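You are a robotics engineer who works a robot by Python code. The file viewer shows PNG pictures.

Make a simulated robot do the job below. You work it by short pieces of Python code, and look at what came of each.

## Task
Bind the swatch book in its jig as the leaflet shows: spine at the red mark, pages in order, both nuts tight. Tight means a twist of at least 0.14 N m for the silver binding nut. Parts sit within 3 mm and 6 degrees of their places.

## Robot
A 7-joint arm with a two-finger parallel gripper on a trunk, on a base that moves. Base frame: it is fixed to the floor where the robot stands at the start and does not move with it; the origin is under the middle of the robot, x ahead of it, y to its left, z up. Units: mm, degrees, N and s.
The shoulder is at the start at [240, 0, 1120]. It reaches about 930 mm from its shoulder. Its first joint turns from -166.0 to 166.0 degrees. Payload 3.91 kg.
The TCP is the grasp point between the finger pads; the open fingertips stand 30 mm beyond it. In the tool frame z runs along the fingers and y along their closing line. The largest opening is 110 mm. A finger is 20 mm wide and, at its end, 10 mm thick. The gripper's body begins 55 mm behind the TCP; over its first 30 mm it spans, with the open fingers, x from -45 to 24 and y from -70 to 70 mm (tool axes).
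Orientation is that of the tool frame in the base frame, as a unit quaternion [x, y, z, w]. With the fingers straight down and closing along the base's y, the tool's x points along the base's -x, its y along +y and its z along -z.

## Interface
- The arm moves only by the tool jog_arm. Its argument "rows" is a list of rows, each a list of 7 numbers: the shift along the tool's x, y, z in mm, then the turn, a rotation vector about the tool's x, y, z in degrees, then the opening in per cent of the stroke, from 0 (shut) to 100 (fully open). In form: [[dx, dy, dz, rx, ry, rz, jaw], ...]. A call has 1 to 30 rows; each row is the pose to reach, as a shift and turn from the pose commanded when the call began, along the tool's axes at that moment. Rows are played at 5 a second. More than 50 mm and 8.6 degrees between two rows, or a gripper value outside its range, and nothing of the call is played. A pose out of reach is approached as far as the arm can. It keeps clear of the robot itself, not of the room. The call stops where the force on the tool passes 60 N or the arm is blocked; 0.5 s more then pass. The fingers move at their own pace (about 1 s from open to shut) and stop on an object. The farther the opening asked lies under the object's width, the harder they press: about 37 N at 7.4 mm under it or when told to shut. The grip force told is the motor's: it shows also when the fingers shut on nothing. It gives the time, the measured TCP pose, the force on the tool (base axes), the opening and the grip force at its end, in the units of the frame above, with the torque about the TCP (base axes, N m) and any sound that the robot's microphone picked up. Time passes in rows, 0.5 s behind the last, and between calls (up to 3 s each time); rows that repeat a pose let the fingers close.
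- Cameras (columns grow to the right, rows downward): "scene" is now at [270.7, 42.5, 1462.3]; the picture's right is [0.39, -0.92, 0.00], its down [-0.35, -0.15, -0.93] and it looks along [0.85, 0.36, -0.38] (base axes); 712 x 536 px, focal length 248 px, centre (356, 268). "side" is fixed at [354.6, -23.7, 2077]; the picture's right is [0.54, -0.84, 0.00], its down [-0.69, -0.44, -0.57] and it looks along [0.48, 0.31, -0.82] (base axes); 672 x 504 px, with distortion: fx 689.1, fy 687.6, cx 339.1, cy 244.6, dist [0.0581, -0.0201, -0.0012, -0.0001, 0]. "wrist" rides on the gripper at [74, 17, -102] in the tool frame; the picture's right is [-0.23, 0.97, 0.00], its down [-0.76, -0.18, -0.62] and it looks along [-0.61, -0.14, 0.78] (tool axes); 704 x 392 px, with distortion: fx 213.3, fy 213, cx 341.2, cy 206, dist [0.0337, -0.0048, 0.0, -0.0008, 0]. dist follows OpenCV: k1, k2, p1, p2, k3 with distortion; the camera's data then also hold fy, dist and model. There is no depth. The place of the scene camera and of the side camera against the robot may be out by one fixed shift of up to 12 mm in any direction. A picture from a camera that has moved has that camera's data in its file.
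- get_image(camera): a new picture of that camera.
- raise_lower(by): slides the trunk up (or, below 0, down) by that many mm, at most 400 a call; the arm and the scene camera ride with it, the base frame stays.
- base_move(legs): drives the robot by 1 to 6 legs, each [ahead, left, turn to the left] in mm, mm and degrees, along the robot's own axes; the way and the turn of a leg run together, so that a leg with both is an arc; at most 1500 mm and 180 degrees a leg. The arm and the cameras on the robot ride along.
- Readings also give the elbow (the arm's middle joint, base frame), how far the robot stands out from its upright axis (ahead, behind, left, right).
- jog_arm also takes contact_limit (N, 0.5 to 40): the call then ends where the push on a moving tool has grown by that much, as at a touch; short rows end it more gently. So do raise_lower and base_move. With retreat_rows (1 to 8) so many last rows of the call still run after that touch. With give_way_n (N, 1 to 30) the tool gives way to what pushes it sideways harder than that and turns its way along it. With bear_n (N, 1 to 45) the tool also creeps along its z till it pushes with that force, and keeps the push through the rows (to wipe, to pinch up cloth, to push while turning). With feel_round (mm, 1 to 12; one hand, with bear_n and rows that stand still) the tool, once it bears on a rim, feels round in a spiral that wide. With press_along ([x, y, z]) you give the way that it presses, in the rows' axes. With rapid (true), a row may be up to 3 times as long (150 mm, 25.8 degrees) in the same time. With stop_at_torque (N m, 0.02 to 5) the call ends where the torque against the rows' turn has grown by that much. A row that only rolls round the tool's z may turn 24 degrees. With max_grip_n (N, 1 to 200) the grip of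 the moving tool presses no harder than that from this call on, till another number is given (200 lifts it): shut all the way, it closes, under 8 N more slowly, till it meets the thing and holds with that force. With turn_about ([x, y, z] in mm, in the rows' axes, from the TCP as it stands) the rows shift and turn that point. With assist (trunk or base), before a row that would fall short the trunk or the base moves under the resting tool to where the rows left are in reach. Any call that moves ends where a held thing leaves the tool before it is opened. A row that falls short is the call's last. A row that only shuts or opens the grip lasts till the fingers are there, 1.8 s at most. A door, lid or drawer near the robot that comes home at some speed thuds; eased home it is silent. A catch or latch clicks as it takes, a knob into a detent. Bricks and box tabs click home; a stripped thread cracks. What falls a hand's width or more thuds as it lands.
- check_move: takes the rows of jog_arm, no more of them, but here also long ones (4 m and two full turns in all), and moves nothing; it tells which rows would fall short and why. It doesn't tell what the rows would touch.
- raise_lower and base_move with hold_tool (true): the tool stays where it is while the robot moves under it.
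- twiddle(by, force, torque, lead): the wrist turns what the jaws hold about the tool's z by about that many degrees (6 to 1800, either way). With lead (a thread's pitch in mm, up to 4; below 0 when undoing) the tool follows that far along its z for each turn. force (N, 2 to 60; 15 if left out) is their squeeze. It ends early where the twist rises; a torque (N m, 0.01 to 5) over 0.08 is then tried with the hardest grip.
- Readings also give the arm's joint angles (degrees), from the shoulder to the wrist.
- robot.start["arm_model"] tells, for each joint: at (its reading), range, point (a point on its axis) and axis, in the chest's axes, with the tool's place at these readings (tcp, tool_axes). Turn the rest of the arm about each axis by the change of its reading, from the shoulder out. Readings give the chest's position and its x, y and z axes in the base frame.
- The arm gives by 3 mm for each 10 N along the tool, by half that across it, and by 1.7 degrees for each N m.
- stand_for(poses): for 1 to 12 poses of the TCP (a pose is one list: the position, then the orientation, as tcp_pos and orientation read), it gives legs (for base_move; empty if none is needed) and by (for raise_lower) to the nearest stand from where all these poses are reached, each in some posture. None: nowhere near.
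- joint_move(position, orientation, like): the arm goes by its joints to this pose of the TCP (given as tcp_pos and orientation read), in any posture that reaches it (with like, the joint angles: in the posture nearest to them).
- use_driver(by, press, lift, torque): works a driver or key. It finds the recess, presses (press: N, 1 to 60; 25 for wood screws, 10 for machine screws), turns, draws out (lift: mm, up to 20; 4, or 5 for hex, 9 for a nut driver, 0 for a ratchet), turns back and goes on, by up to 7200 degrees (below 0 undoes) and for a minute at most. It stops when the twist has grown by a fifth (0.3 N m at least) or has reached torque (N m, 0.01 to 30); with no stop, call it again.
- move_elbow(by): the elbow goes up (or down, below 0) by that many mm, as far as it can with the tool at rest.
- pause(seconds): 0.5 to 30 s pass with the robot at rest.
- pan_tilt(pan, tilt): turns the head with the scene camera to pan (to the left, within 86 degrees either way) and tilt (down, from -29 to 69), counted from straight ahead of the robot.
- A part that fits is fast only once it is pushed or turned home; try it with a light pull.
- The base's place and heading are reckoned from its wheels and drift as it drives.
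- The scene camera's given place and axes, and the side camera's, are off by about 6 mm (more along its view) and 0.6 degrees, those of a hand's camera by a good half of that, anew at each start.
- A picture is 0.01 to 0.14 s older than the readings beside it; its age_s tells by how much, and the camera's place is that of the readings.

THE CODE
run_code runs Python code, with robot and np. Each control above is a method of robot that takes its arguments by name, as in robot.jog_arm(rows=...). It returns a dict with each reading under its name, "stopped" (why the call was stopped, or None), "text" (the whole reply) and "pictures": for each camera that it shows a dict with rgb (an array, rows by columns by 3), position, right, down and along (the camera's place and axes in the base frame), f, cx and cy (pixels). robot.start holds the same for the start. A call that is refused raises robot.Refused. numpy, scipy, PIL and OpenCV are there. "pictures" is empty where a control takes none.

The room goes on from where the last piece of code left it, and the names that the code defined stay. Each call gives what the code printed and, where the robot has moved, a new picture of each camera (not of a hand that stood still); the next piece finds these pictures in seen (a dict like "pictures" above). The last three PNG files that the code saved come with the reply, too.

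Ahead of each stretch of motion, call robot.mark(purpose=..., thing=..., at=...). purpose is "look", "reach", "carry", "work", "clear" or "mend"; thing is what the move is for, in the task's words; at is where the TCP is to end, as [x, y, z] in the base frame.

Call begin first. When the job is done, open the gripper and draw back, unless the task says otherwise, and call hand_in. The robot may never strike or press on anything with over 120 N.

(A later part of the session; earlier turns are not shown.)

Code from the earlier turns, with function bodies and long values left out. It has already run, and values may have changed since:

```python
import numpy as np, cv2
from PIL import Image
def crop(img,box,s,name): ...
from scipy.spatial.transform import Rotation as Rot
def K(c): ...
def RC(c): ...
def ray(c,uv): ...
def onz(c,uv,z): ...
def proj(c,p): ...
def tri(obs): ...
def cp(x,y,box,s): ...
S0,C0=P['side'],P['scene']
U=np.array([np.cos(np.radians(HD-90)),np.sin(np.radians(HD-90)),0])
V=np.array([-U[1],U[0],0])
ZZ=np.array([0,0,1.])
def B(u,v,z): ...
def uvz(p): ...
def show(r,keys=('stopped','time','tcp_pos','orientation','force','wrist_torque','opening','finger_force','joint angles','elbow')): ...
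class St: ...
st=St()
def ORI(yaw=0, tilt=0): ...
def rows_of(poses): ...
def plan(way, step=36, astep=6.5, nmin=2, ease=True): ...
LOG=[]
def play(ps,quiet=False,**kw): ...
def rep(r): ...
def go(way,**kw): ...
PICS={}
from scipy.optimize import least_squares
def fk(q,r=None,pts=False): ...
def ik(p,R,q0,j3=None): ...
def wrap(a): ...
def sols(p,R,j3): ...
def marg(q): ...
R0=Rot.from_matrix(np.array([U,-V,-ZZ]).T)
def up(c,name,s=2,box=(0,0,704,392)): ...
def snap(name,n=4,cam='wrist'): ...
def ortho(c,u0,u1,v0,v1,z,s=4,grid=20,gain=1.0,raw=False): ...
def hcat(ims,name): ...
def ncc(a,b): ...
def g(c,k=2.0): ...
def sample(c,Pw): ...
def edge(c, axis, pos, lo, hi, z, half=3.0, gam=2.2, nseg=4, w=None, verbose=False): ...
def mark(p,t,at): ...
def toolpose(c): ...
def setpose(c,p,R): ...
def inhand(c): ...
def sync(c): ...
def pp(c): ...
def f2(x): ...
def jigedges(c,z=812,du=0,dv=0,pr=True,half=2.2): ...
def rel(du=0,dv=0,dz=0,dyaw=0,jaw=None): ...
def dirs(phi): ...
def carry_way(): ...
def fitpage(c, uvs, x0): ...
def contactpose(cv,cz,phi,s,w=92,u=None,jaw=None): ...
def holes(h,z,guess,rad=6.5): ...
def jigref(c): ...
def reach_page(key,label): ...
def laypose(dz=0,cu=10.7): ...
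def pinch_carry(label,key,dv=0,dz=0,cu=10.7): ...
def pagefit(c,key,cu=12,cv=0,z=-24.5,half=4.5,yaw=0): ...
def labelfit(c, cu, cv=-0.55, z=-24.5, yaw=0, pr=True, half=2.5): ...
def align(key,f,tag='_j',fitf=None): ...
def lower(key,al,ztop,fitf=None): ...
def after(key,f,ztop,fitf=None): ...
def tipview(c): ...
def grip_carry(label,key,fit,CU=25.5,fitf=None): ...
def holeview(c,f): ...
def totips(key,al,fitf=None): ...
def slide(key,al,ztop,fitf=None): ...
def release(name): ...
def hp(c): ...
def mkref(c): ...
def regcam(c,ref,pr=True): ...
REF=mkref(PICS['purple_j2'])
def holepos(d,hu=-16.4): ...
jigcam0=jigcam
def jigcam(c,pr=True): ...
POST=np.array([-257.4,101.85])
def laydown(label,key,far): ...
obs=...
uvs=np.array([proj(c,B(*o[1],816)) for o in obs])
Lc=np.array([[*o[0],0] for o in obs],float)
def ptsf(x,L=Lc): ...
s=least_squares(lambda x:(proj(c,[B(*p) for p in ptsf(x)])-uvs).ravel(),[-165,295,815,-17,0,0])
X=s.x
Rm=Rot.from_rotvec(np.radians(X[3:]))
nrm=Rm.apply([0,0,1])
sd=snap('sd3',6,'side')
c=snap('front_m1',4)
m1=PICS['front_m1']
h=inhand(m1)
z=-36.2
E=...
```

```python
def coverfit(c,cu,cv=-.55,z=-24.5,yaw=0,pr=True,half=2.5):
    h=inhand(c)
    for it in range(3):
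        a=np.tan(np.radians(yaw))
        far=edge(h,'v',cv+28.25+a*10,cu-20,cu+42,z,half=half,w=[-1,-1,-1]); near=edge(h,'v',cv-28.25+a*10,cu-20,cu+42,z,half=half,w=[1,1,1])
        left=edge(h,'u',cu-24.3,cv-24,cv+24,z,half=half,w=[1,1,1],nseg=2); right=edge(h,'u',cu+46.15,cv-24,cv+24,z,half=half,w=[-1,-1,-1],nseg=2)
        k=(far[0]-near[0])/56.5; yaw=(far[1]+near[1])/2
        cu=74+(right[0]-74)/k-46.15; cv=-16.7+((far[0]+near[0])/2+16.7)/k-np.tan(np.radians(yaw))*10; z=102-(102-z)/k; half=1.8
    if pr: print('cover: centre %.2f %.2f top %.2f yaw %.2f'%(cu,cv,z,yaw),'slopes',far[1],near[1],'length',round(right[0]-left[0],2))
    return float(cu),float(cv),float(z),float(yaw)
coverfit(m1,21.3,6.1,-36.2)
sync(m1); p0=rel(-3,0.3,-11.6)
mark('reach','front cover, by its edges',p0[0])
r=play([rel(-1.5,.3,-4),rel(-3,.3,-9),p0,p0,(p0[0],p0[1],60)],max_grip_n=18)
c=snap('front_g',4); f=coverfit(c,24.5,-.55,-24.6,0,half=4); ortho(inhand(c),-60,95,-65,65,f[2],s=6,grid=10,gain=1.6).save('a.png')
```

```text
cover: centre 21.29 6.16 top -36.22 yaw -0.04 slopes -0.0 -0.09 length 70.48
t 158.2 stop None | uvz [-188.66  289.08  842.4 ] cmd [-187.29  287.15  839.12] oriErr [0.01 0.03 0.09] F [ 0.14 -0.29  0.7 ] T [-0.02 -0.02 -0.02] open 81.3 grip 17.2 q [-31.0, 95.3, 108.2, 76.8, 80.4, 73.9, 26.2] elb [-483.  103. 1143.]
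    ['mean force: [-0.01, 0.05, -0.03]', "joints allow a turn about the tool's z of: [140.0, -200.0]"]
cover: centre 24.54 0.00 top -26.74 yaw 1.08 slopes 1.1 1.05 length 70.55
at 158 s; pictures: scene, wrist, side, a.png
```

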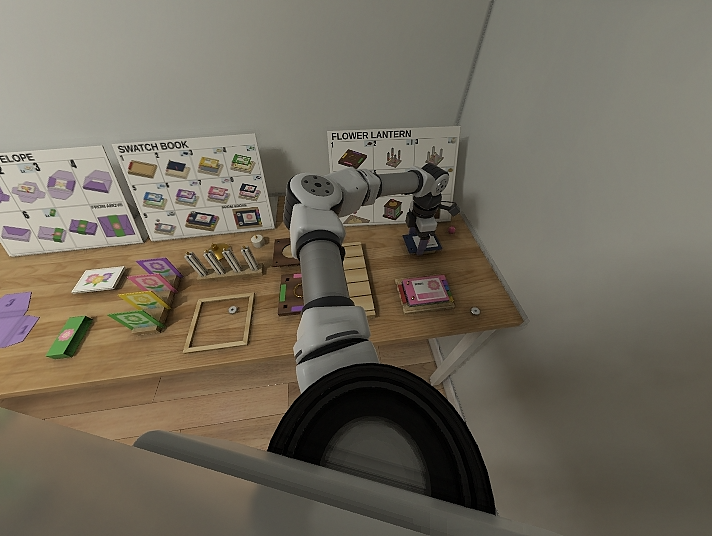

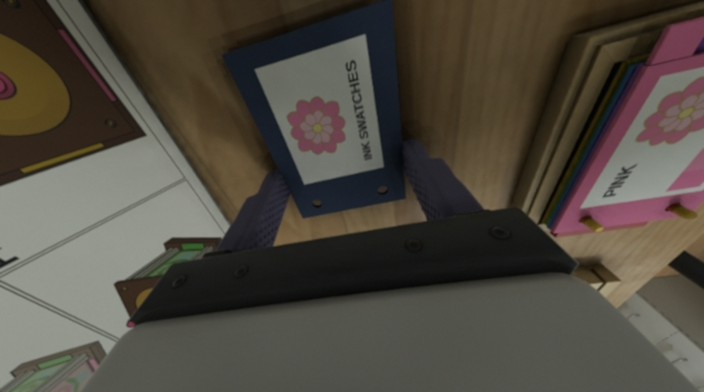

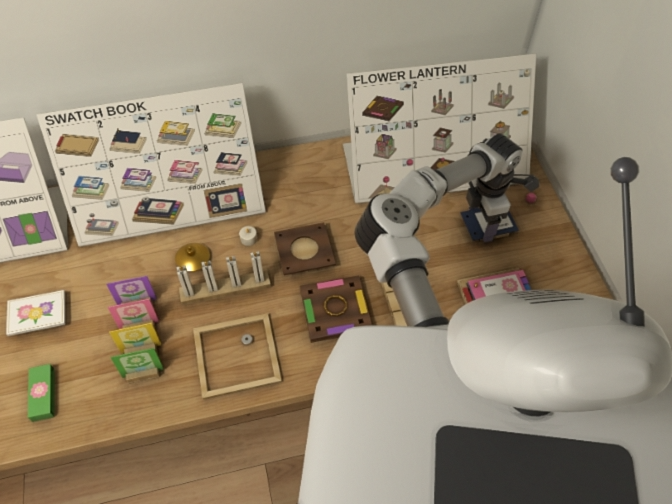

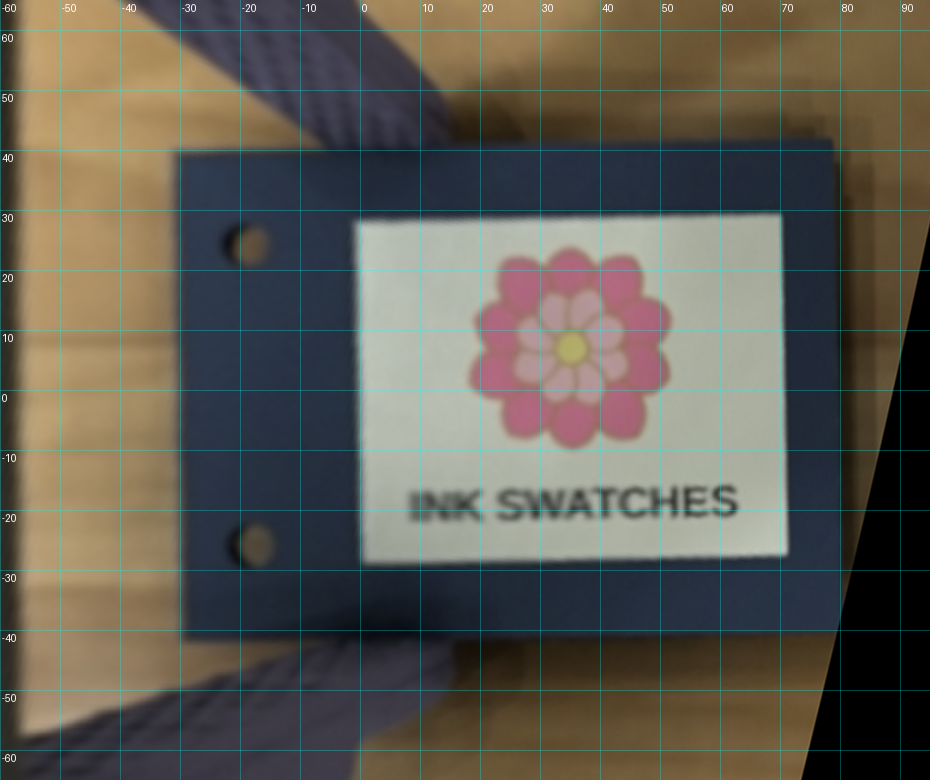

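```python
sync(PICS['front_g']); u,v,z=uvz(st.p); tu=POST[0]+43-f[0]-.5; tz=843.8-f[2]; tv=POST[1]+.7
mark('carry','front cover onto the posts',B(tu,tv,857))
play([rel(0,0,2),rel(0,-.5,6),rel(0,-1.5,10)],quiet=True)
c=snap('front_g2',4); f1=coverfit(c,*f)
assert abs(f1[2]-f[2])<.6 and abs(f1[0]-f[0])<.5
go([(B(u-4,v-14,z+26),st.R,60),(B(u+(tu-u)*.6,180,882),ORI(-.6),60),(B(tu+1.5,tv+6,879),ORI(-1.1),60),(B(tu,tv,tz-.5),ORI(-.2-f1[3]),60)],step=22)
al=align('front',f1,fitf=coverfit); print(pp(jigcam0(PICS['front_j'])))
```

```text
cover: centre 24.53 0.00 top -26.72 yaw 1.07 slopes 1.09 1.05 length 70.53
t 161.9 stop None | uvz [-239.78  103.34  867.8 ] cmd [-239.44  102.55  870.04] oriErr [-0.26 -0.02  0.24] F [ 0.42 -0.15 -0.1 ] T [-0.02 -0.05 -0.03] open 81.3 grip 16.9 q [-47.2, 104.7, 106.5, 121.0, 85.2, 68.3, 0.0] elb [-576.   75. 1201.]
    ["joints allow a turn about the tool's z of: [170.0, -170.0]"]
cover: centre 24.54 -0.01 top -26.72 yaw 1.08 slopes 1.1 1.05 length 70.54
reg [-0.58 -0.04  0.74  0.1  -0.07  0.  ]
pose [-240.21  101.59  868.81] [-0.03 -0.37 -1.1 ] holes [-258.5   101.11  841.97] -> du 1.10 dv 0.74 dyaw -0.21
jigcam shift [-0.53  0.08  0.91] near slope -0.23
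(array([-240.16,  101.7 ,  868.98]), array([-0.13, -0.31, -1.1 ]))
at 162 s; pictures: scene, wrist, side, a.png
```

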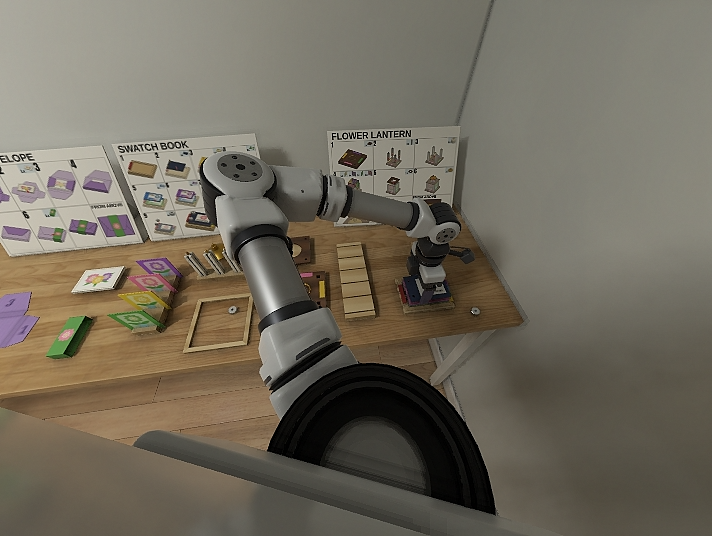

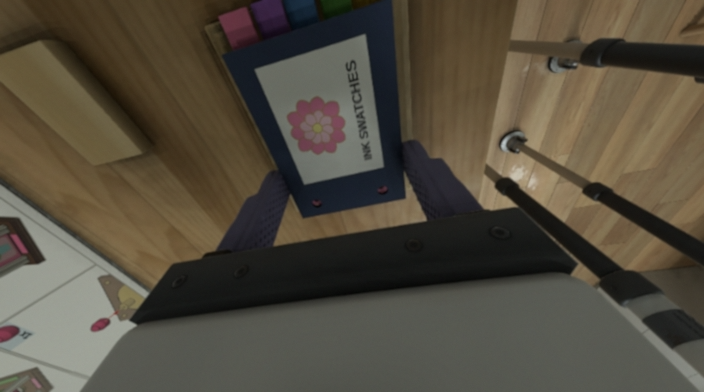

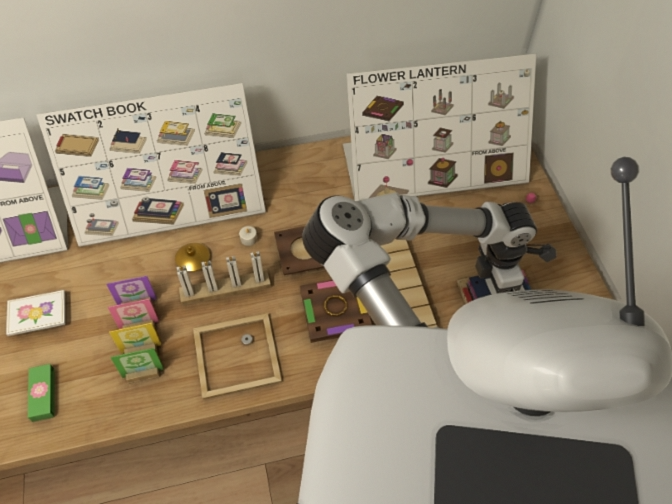

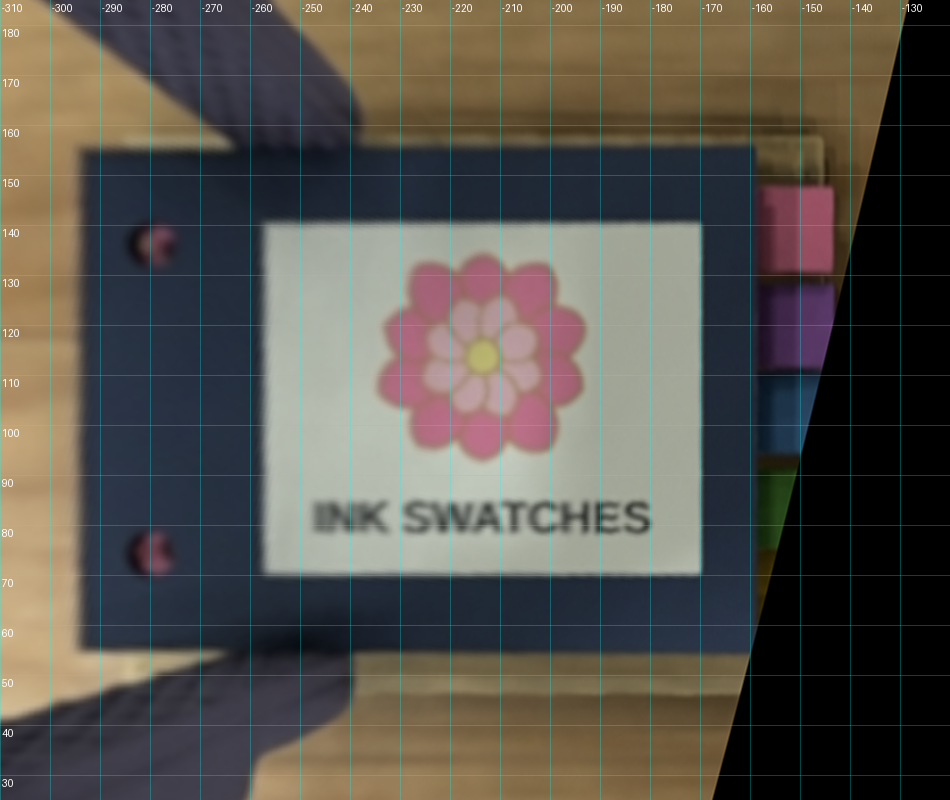

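```python
du,dv,dy,hz,f=al
play([rel(du*.9,dv*.8,0,dy),rel(du*.9,dv*.8,-.5,dy),rel(du*.9,dv*.8,-1.4,dy)],contact_limit=4.5)
al=align('front',f,'_j2',coverfit); holeview(PICS['front_j2'],al[4])
if np.hypot(al[0],al[1])<1.3: slide('front',al,830.3,coverfit)
```

```text
t 162.8 stop None | uvz [-238.74  101.98  867.3 ] cmd [-238.45  103.14  868.64] oriErr [-0.26 -0.02 -0.06] F [ 0.84 -0.58  0.1 ] T [ 0.01 -0.01 -0.02] open 81.3 grip 17.6 q [-46.9, 104.5, 106.6, 120.7, 85.2, 68.3, 0.5] elb [-576.   73. 1200.]
    ["joints allow a turn about the tool's z of: [170.0, -170.0]"]
cover: centre 24.54 -0.00 top -26.74 yaw 1.08 slopes 1.11 1.05 length 70.52
reg [-0.01 -1.07  0.41  0.09 -0.14 -0.08]
pose [-239.29  102.56  867.76] [-0.05 -0.38 -1.65] holes [-257.59  102.26  840.9 ] -> du 0.19 dv -0.41 dyaw 0.35
t 164.8 stop None | uvz [-238.37  103.03  856.4 ] cmd [-238.37  103.03  856.4 ] oriErr [0. 0. 0.] F [-0.71 -0.13  4.9 ] T [-0.01  0.03 -0.03] open 81.3 grip 17.0 q [-46.5, 103.7, 107.9, 120.4, 86.6, 67.6, 0.1] elb [-575.   79. 1198.]
    ["joints allow a turn about the tool's z of: [170.0, -170.0]"]
cover: centre 24.54 -0.01 top -26.72 yaw 1.08 slopes 1.1 1.05 length 70.53
reg [-1.04 -0.02  0.94  0.09 -0.12 -0.03]
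pose [-239.23  102.85  857.63] [ 0.01 -0.34 -1.62] page top 830.913068734422 aim 830.3 hole -257.6904799728586 102.84326893134676
at 165 s; pictures: scene, wrist, side, b.png, a.png
```

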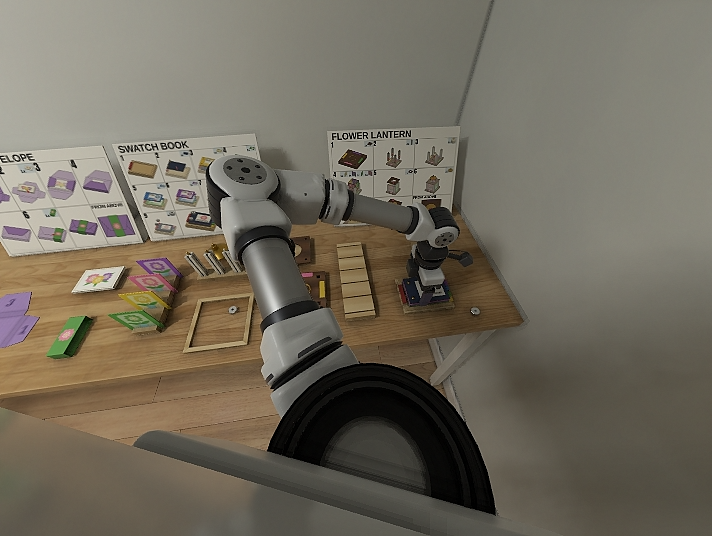

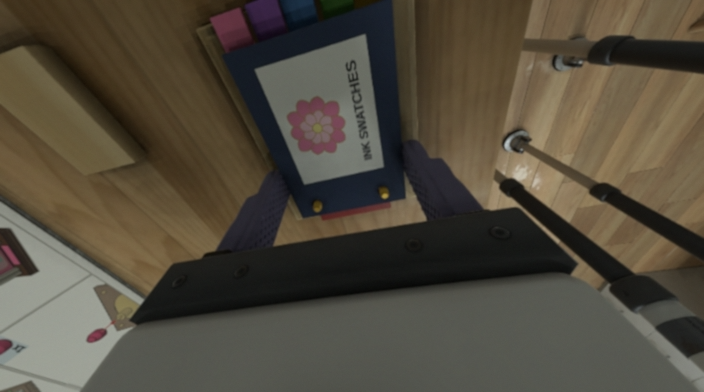

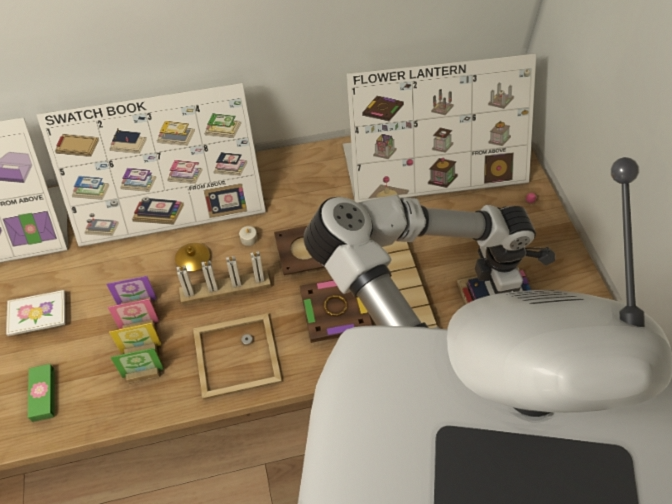

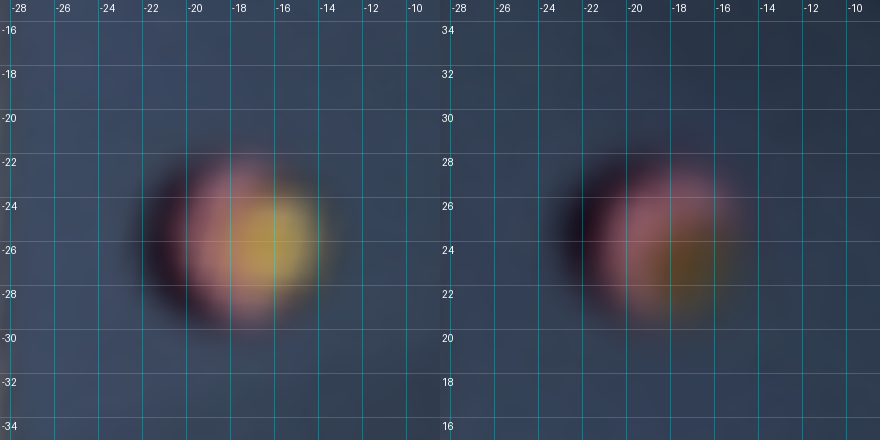

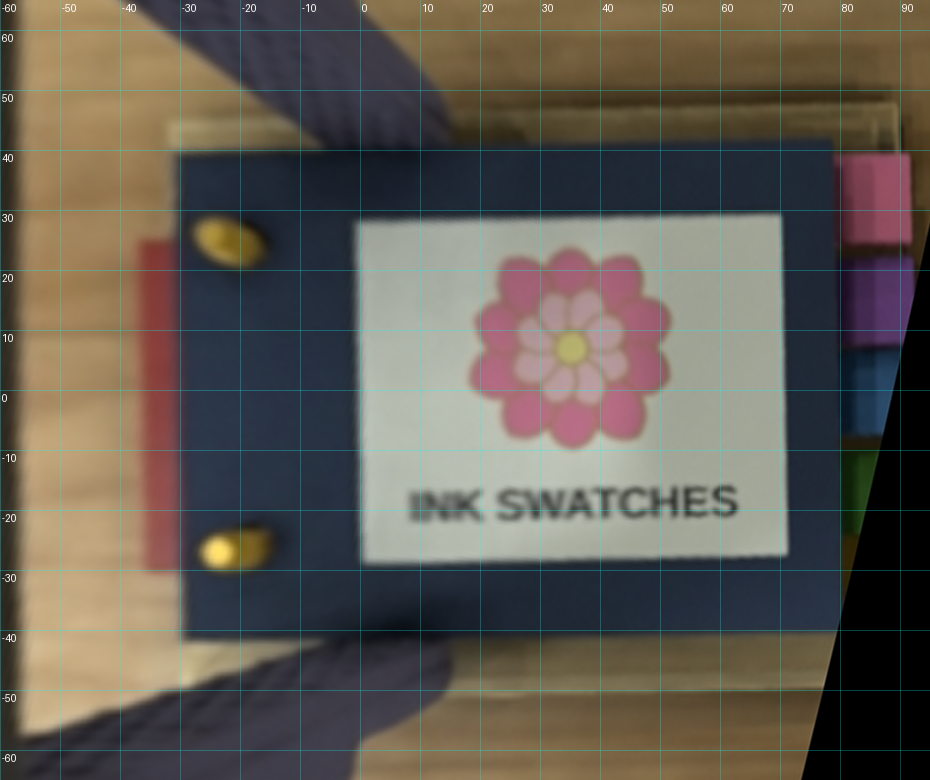

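```python
mark('clear','front cover',st.p+30*ZZ)
p=rel(0,0,1.2); play([p,(p[0],p[1],81)],quiet=True)
c=snap('front_rel',6); d=tipview(c); f=coverfit(c,24.5,0,-28,1); print('top',pp(d)[0][2]+f[2],pp(d)); ortho(d,-300,-135,35,175,830.5,s=5,grid=10,gain=1.6).save('a.png')
sync(c); u,v,z=uvz(st.p)
mark('reach','first silver nut',B(-101,28,832))
go([(B(u+3,v-2,z+22),st.R,78),(B(-160,60,885),ORI(),50),(B(-103,28,868),ORI(),40)],step=26,max_grip_n=200)
c=snap('n1a',6); print(pp(c)); ortho(c,-165,-55,-20,80,807,s=9,grid=10,gain=1.3).save('b.png')
```

```text
reg [ 1.33 -0.48  1.37  0.07  0.02 -0.07]
cover: centre 24.47 -0.07 top -27.22 yaw 1.06 slopes 0.99 1.12 length 70.68
top 829.2273512014037 (array([-239.12,  102.96,  856.45]), array([-0.02, -0.29, -1.64]))
t 168.3 stop None | uvz [-102.19   28.23  868.4 ] cmd [-103.   28.  868.] oriErr [ 0.    0.   -0.05] F [-0.84  0.3   0.1 ] T [-0.01 -0.02 -0.02] open 48.2 grip 0.0 q [-23.6, 102.8, 106.1, 114.1, 84.4, 70.3, -18.0] elb [-438.  104. 1188.]
    ["joints allow a turn about the tool's z of: [190.0, -160.0]"]
(array([-102.06,   27.54,  867.8 ]), array([ 0.02,  0.07, -0.1 ]))
at 168 s; pictures: scene, wrist, side, c.png, a.png, b.png
```

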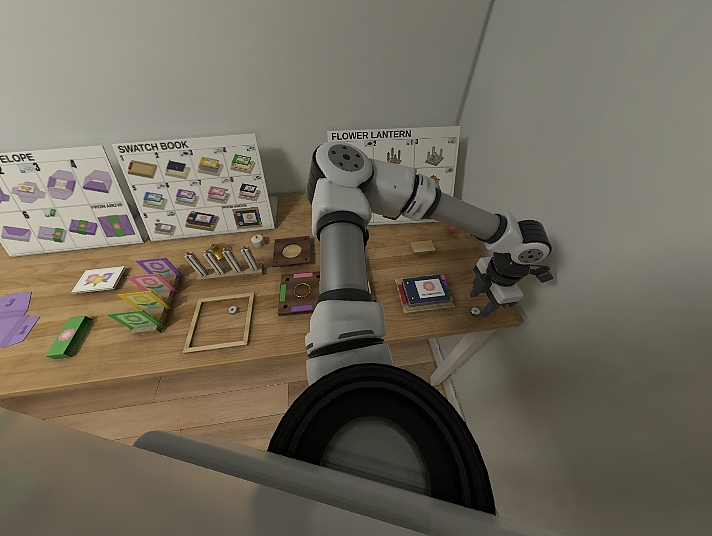

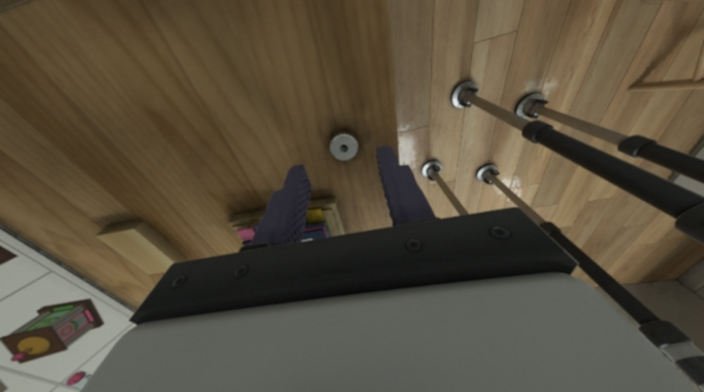

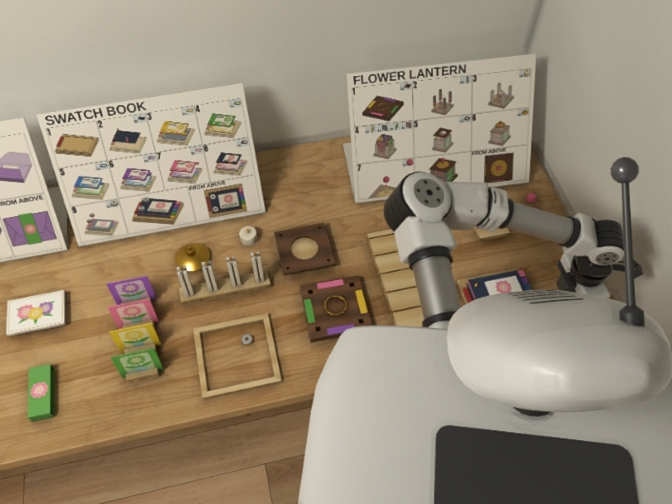

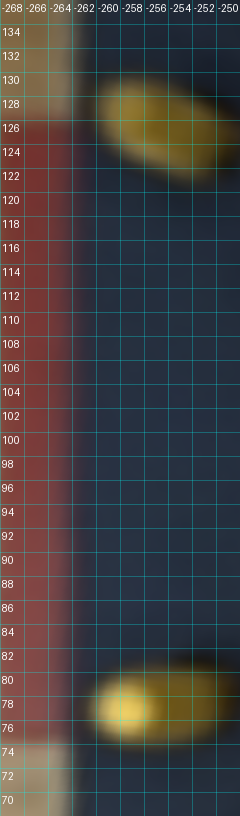

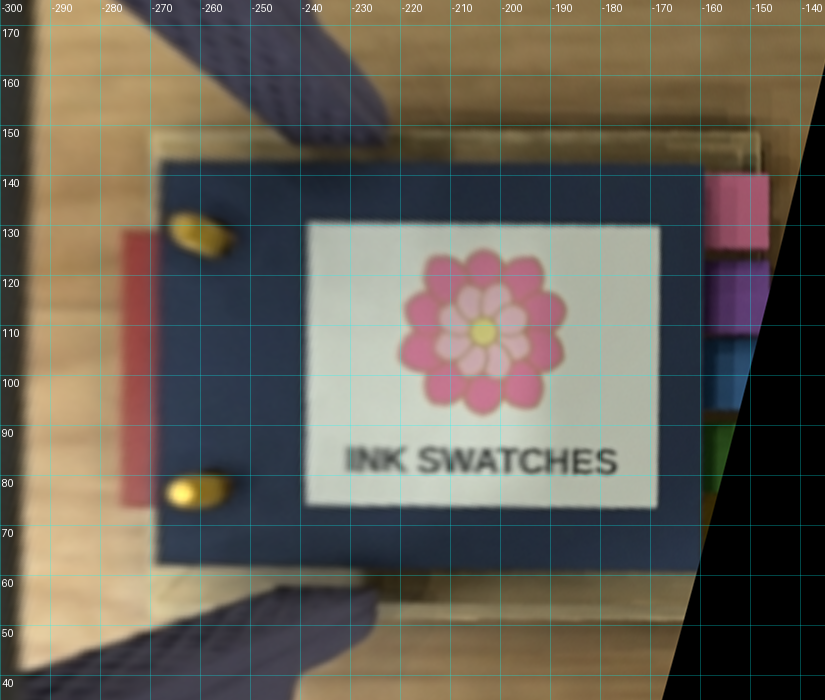

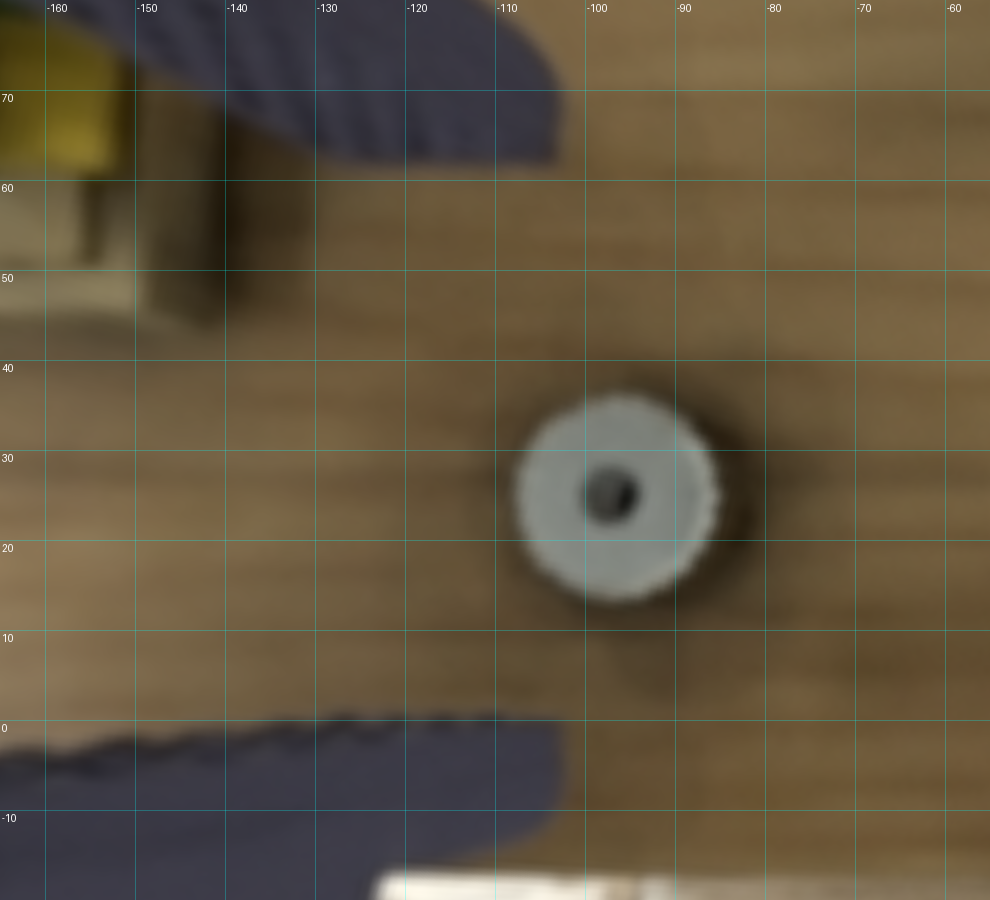

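```python
n1=PICS['n1a']; sd=PICS['sd2']
hcat([ortho(n1,-115,-75,5,45,807,s=14,grid=5,gain=2.6),ortho(PICS['s0'],-125,-75,0,50,807,s=11,grid=5,gain=1.6)],'a.png')
hcat([ortho(S0,-320,-80,20,200,812,s=5,grid=10,gain=1.2)],'b.png')
def mag(img,box,s,k=1.2):
    im=Image.fromarray(np.clip(np.asarray(img)*k,0,255).astype(np.uint8)).crop(box); return im.resize((im.width*s,im.height*s),Image.BICUBIC)
hcat([mag(PICS['sd1']['rgb'],(75,195,125,240),14),mag(PICS['sd1']['rgb'],(232,325,262,355),20)],'c.png')
```

```text
at 168 s; pictures: a.png, b.png, c.png
```

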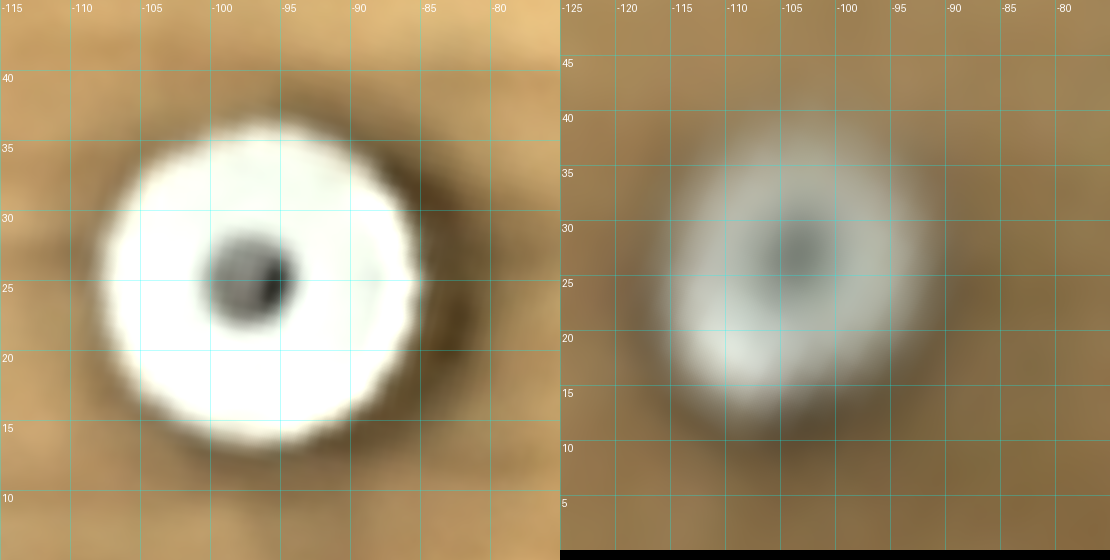

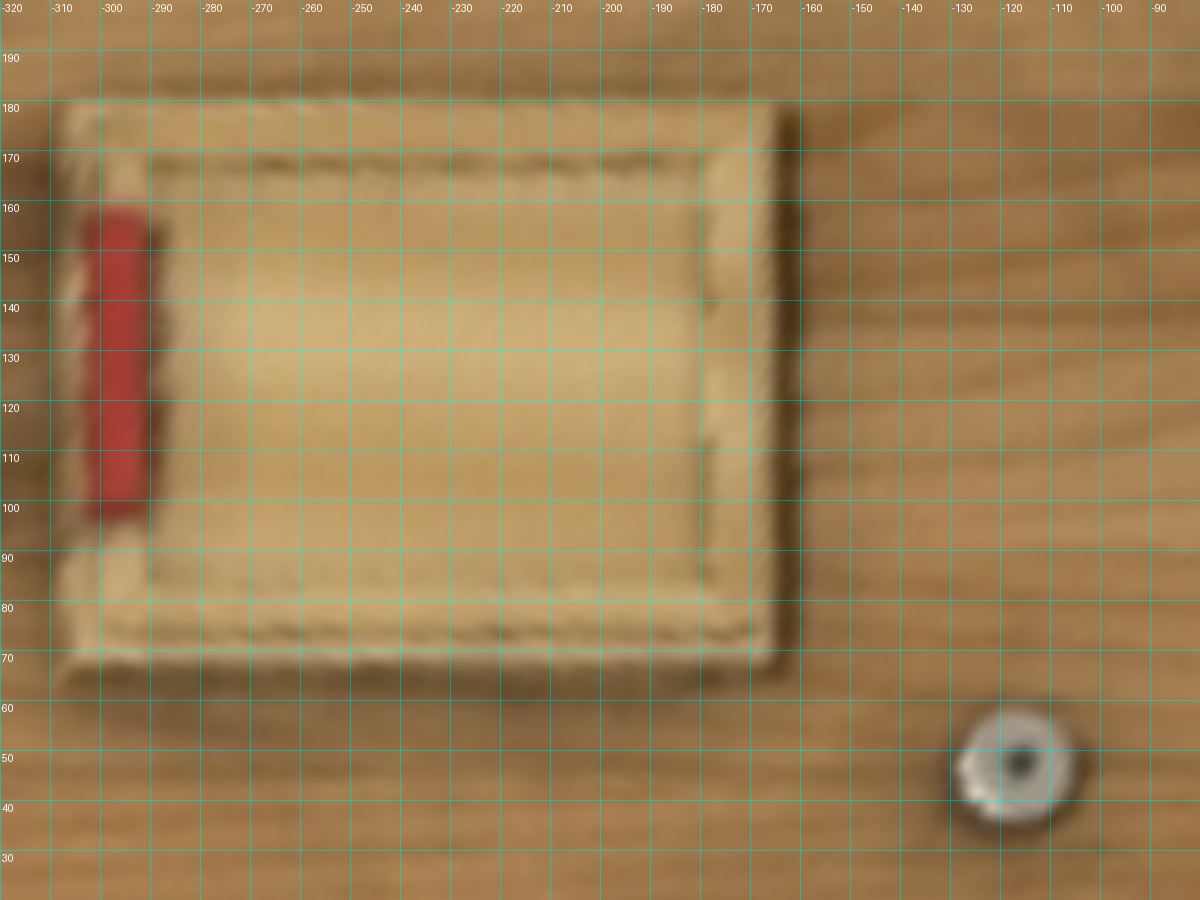

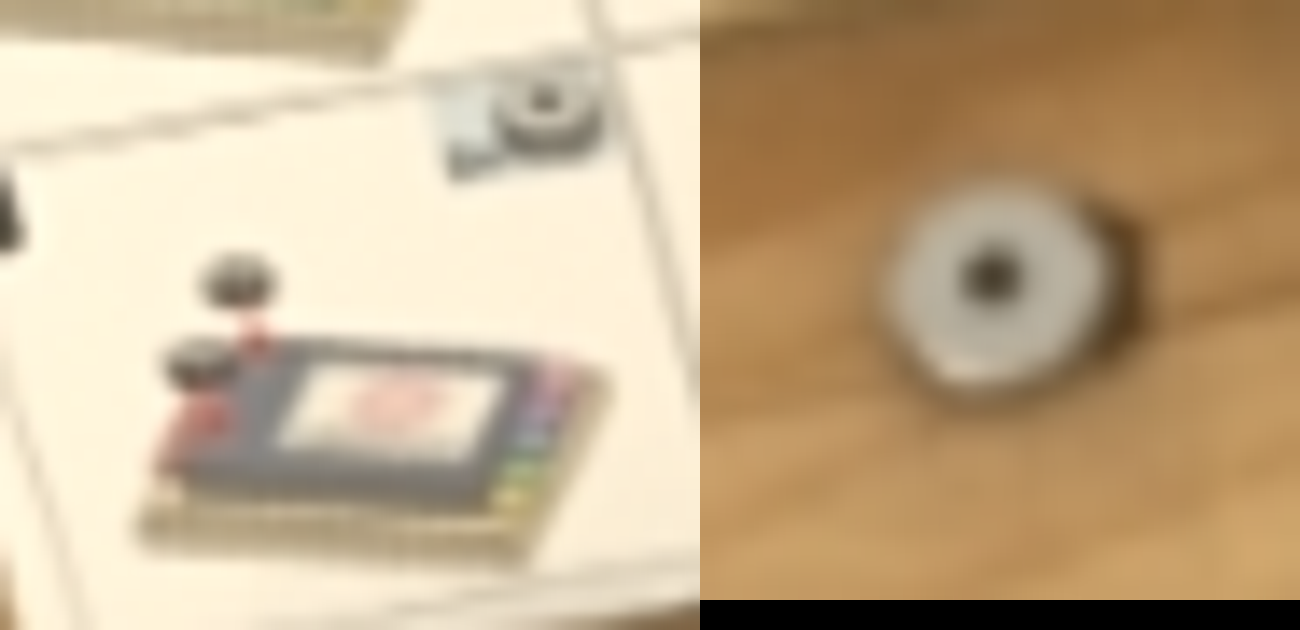

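```python
sync(n1); tg=B(-99.4,25.25,832.4)
ps=plan([(B(-99.8,25.5,846),ORI(),33),(tg,ORI(),30)],step=12)+[(tg,ORI(),30),(tg,ORI(),0)]
r=play(ps,max_grip_n=20)
c=snap('n1g',6); print(pp(c)); h=inhand(c)
ortho(h,-25,35,-30,30,-21.5,s=14,grid=5,gain=1.6).save('a.png')
```

```text
t 171.4 stop None | uvz [-98.72  24.64 832.1 ] cmd [-99.4   25.25 832.4 ] oriErr [-0.11  0.04  0.1 ] F [ 0.63 -0.36  0.5 ] T [-0.01 -0.04 -0.02] open 20.0 grip 17.9 q [-21.7, 99.9, 109.8, 112.9, 88.1, 68.1, -19.6] elb [-426.  104. 1172.]
    ['mean force: [0.19, 0.06, -0.06]', "joints allow a turn about the tool's z of: [190.0, -150.0]"]
(array([-97.99,  23.89, 832.09]), array([-0.11, -0.06,  0.19]))
at 171 s; pictures: scene, wrist, side, a.png
```

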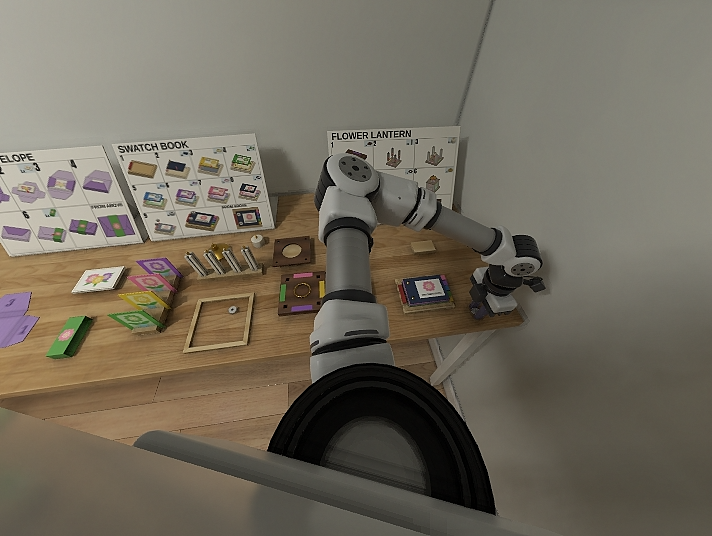

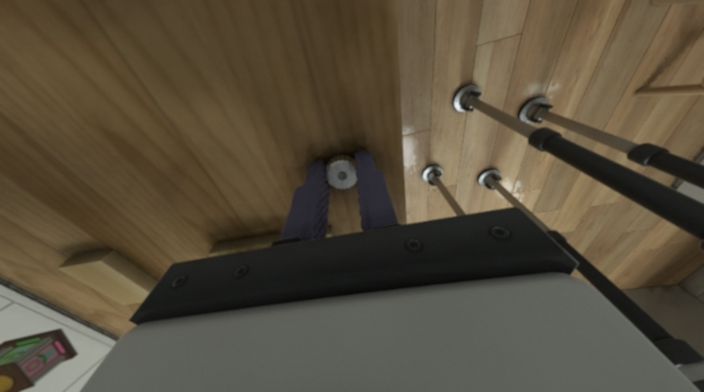

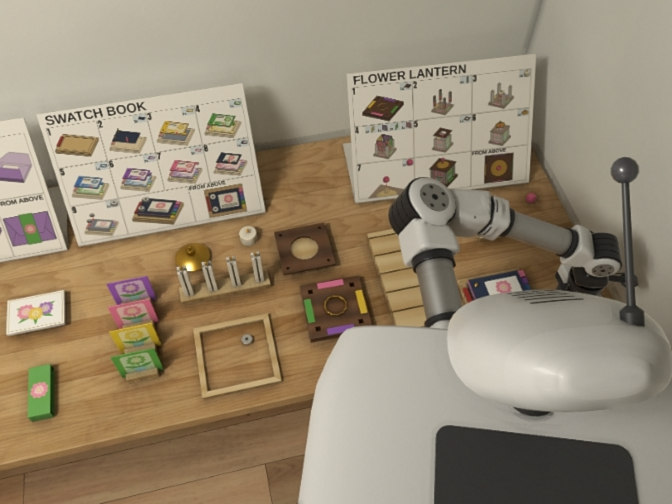

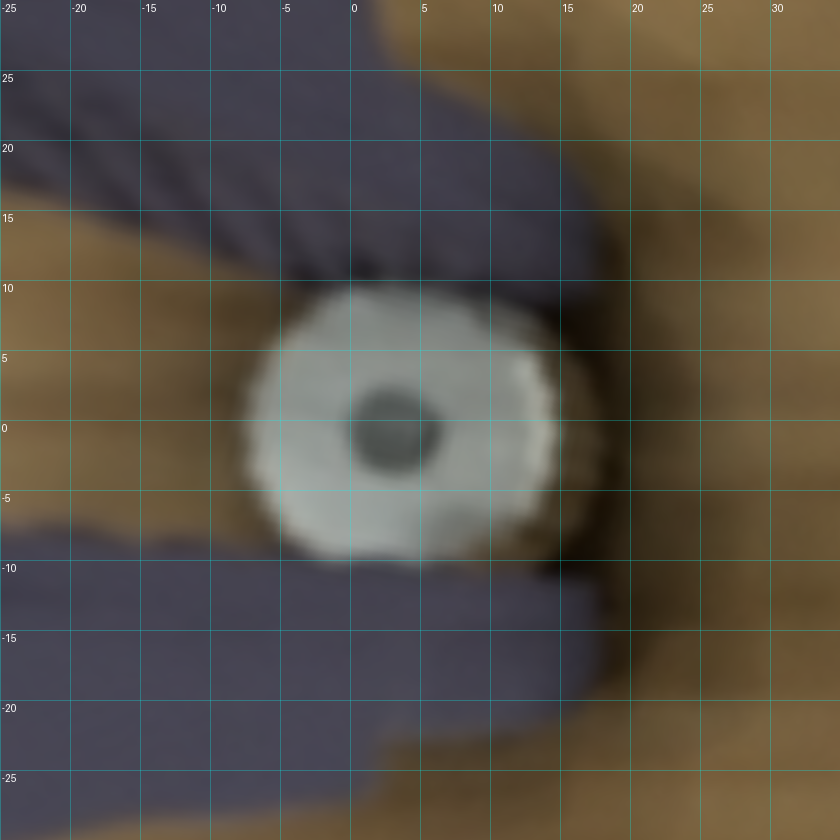

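```python
def labelworld(c,g=(-239,102,830,-.5),half=3.5,pr=True):
    lu,cv,z,yaw=g; cam=uvz(c['position'])
    for it in range(3):
        a=np.tan(np.radians(yaw))
        far=edge(c,'v',cv+28.25+a*27,lu+4,lu+50,z,half=half,w=[-1,-1,-1]); near=edge(c,'v',cv-28.25+a*27,lu+4,lu+50,z,half=half,w=[1,1,1]); left=edge(c,'u',lu,cv-24,cv+24,z,half=half,w=[1,1,1])
        k=(far[0]-near[0])/56.5; yaw=(far[1]+near[1]+left[1])/3
        lu=cam[0]+(left[0]-cam[0])/k; cv=cam[1]+((far[0]+near[0])/2-cam[1])/k-np.tan(np.radians(yaw))*27; z=cam[2]-(cam[2]-z)/k; half=1.8
    if pr: print('label left edge %.2f %.2f top %.2f yaw %.2f'%(lu,cv,z,yaw),far[1],near[1],left[1])
    return np.array([lu,cv,z,yaw])
d=regcam(PICS['front_rel'],REF); LW0=labelworld(d)
ortho(d,-268,-248,68,136,838.9,s=13,grid=2,gain=1.3).save('c.png')
sync(PICS['n1g']); u,v,z=uvz(st.p)
mark('carry','first silver nut onto the near post',B(-260.6,77.6,868))
go([(B(u-3,v+1,z+25),st.R,0),(B(-150,48,880),ORI(),0),(B(-250,75,882),ORI(),0),(B(-260.8,77.6,873),ORI(),0)],step=24)
c=snap('n1j',6); print(pp(c)); LW=labelworld(c)
ortho(c,-290,-160,45,160,838.9,s=8,grid=10,gain=1.5).save('a.png')
```

```text
reg [ 1.33 -0.48  1.37  0.07  0.02 -0.07]
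label left edge -238.97 102.39 top 829.38 yaw -0.58 -0.55 -0.53 -0.67
t 174.0 stop None | uvz [-260.41   80.08  875.  ] cmd [-260.8   77.6  873. ] oriErr [0.34 0.23 0.31] F [-0.07 -0.21 -0.5 ] T [0.01 0.01 0.03] open 20.0 grip 18.0 q [-50.4, 106.8, 106.1, 126.7, 85.5, 67.7, -3.5] elb [-597.   66. 1214.]
    ["joints allow a turn about the tool's z of: [170.0, -170.0]"]
(array([-260.86,   78.58,  874.23]), array([0.08, 0.24, 0.11]))
label left edge -239.21 102.05 top 827.90 yaw -0.46 -0.47 -0.45 -0.46
at 174 s; pictures: scene, wrist, side, c.png, a.png
```

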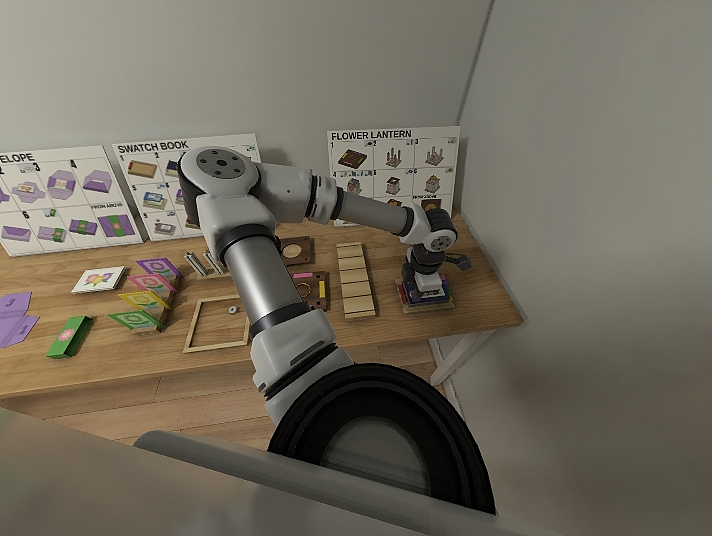

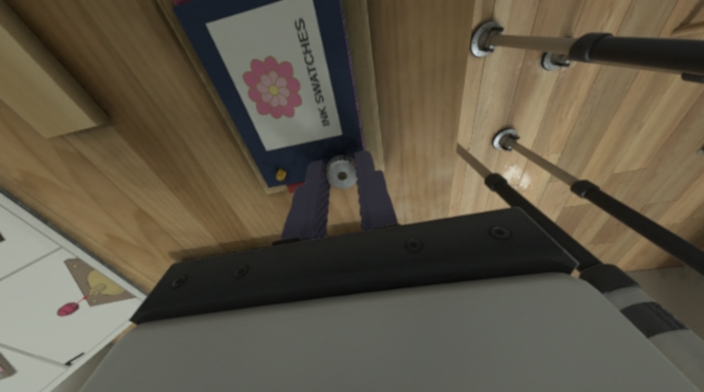

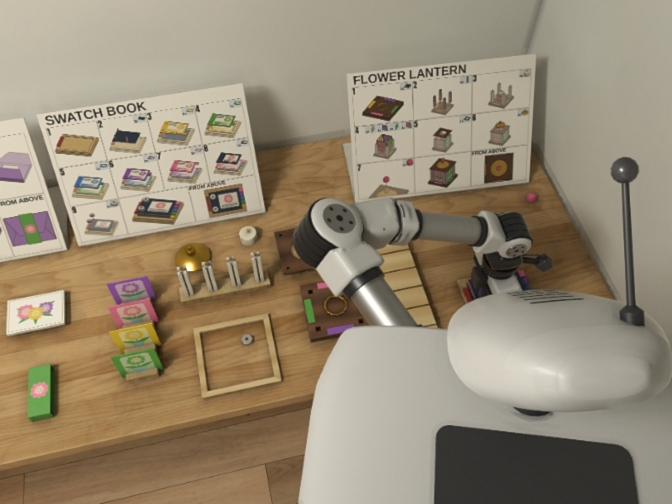

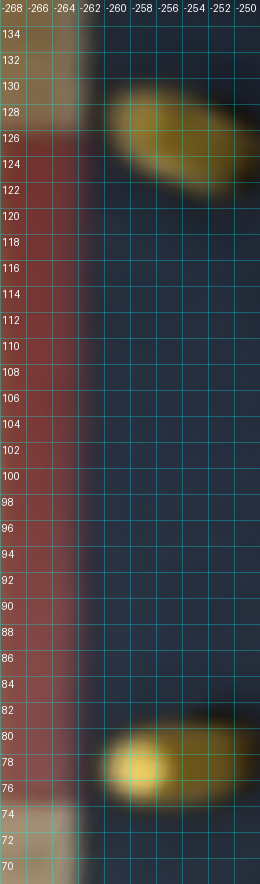

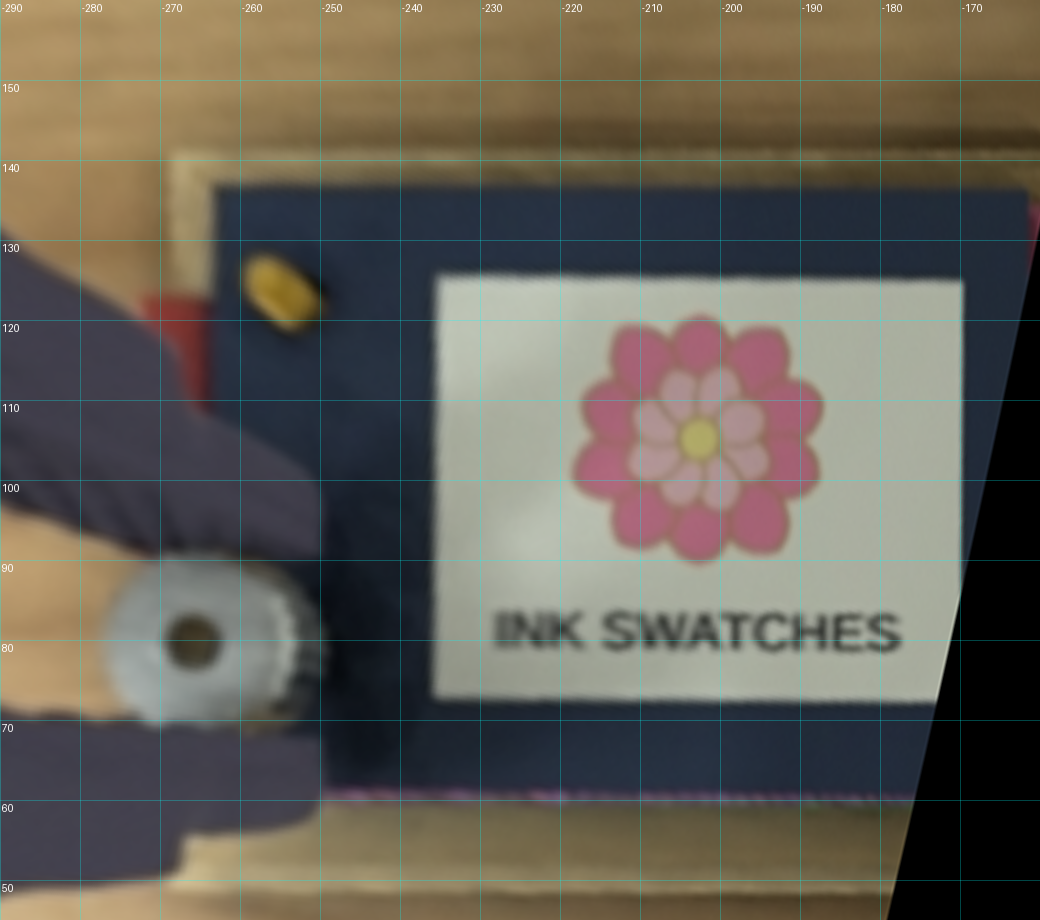

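```python
PREL={'near':np.array([-18.4,-25.55]),'far':np.array([-18.3,24.7])}
def nutaim(name,which,nut,g=(-239,102,829,-.5)):
    c=snap(name,6); L=labelworld(c,g); a=np.radians(L[3]+.58); q=PREL[which]; post=L[:2]+np.array([q[0]-a*q[1],q[1]+a*q[0]])
    pt,Rt=toolpose(c); n=uvz(pt+(Rt*R0.inv()).apply(nut[0]*U+nut[1]*V+nut[2]*ZZ))
    print('pose',pp(c),'post',post,'off',post-n[:2],'nut bottom over cover %.2f, over tip %.2f'%(n[2]-L[2],n[2]-L[2]-9.7))
    ortho(inhand(c),-35,45,-35,60,-21.5,s=10,grid=5,gain=1.6).save('a.png'); return post-n[:2],n[2]-L[2]-9.7
NUT=(3.1,-.8,-31.5)
play([rel(.35,-1.35,-1.5),rel(.35,-1.35,-3.2),rel(.35,-1.35,-4.3)],contact_limit=4)
o,hgt=nutaim('n1j2','near',NUT)
if np.hypot(*o)<1.6:
    play([rel(*o,-.2)]+[rel(*o,-d) for d in (1,2,3,4,5,6,7)],contact_limit=4)
    o,hgt=nutaim('n1j3','near',NUT)
```

```text
t 174.9 stop None | uvz [-261.24   77.47  870.1 ] cmd [-260.45   76.25  868.7 ] oriErr [0.34 0.23 0.31] F [-0.34  0.5  -0.3 ] T [ 0.03 -0.01  0.04] open 20.0 grip 17.3 q [-50.2, 106.6, 106.6, 127.0, 86.2, 67.4, -4.1] elb [-593.   64. 1214.]
    ["joints allow a turn about the tool's z of: [170.0, -170.0]"]
label left edge -239.13 102.00 top 827.96 yaw -0.50 -0.5 -0.5 -0.49
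pose (array([-261.24,   76.49,  870.1 ]), array([0.04, 0.38, 0.2 ])) post [-257.49   76.43] off [0.85 0.7 ] nut bottom over cover 10.62, over tip 0.92
t 176.7 stop stopped in row 6: the force on the tool changed by as much as was asked; the commanded pose now lies on the row's line, as far along as the tool got | uvz [-259.58   79.35  866.4 ] cmd [-259.58   79.35  866.4 ] oriErr [0. 0. 0.] F [0.22 0.49 0.4 ] T [ 0.04 -0.01  0.06] open 20.0 grip 18.1 q [-49.9, 106.2, 107.1, 126.6, 86.6, 67.2, -4.2] elb [-592.   63. 1210.]
    ["joints allow a turn about the tool's z of: [170.0, -170.0]", "stopped in row 6: the force on the tool changed by as much as was asked; the commanded pose now lies on the row's line, as far along as the tool got"]
label left edge -238.84 103.12 top 829.82 yaw -0.67 -0.73 -0.74 -0.54
pose (array([-260.03,   78.02,  868.05]), array([0.13, 0.32, 0.16])) post [-257.28   77.59] off [-0.18  0.3 ] nut bottom over cover 6.71, over tip -2.99
at 177 s; pictures: scene, wrist, side, a.png
```

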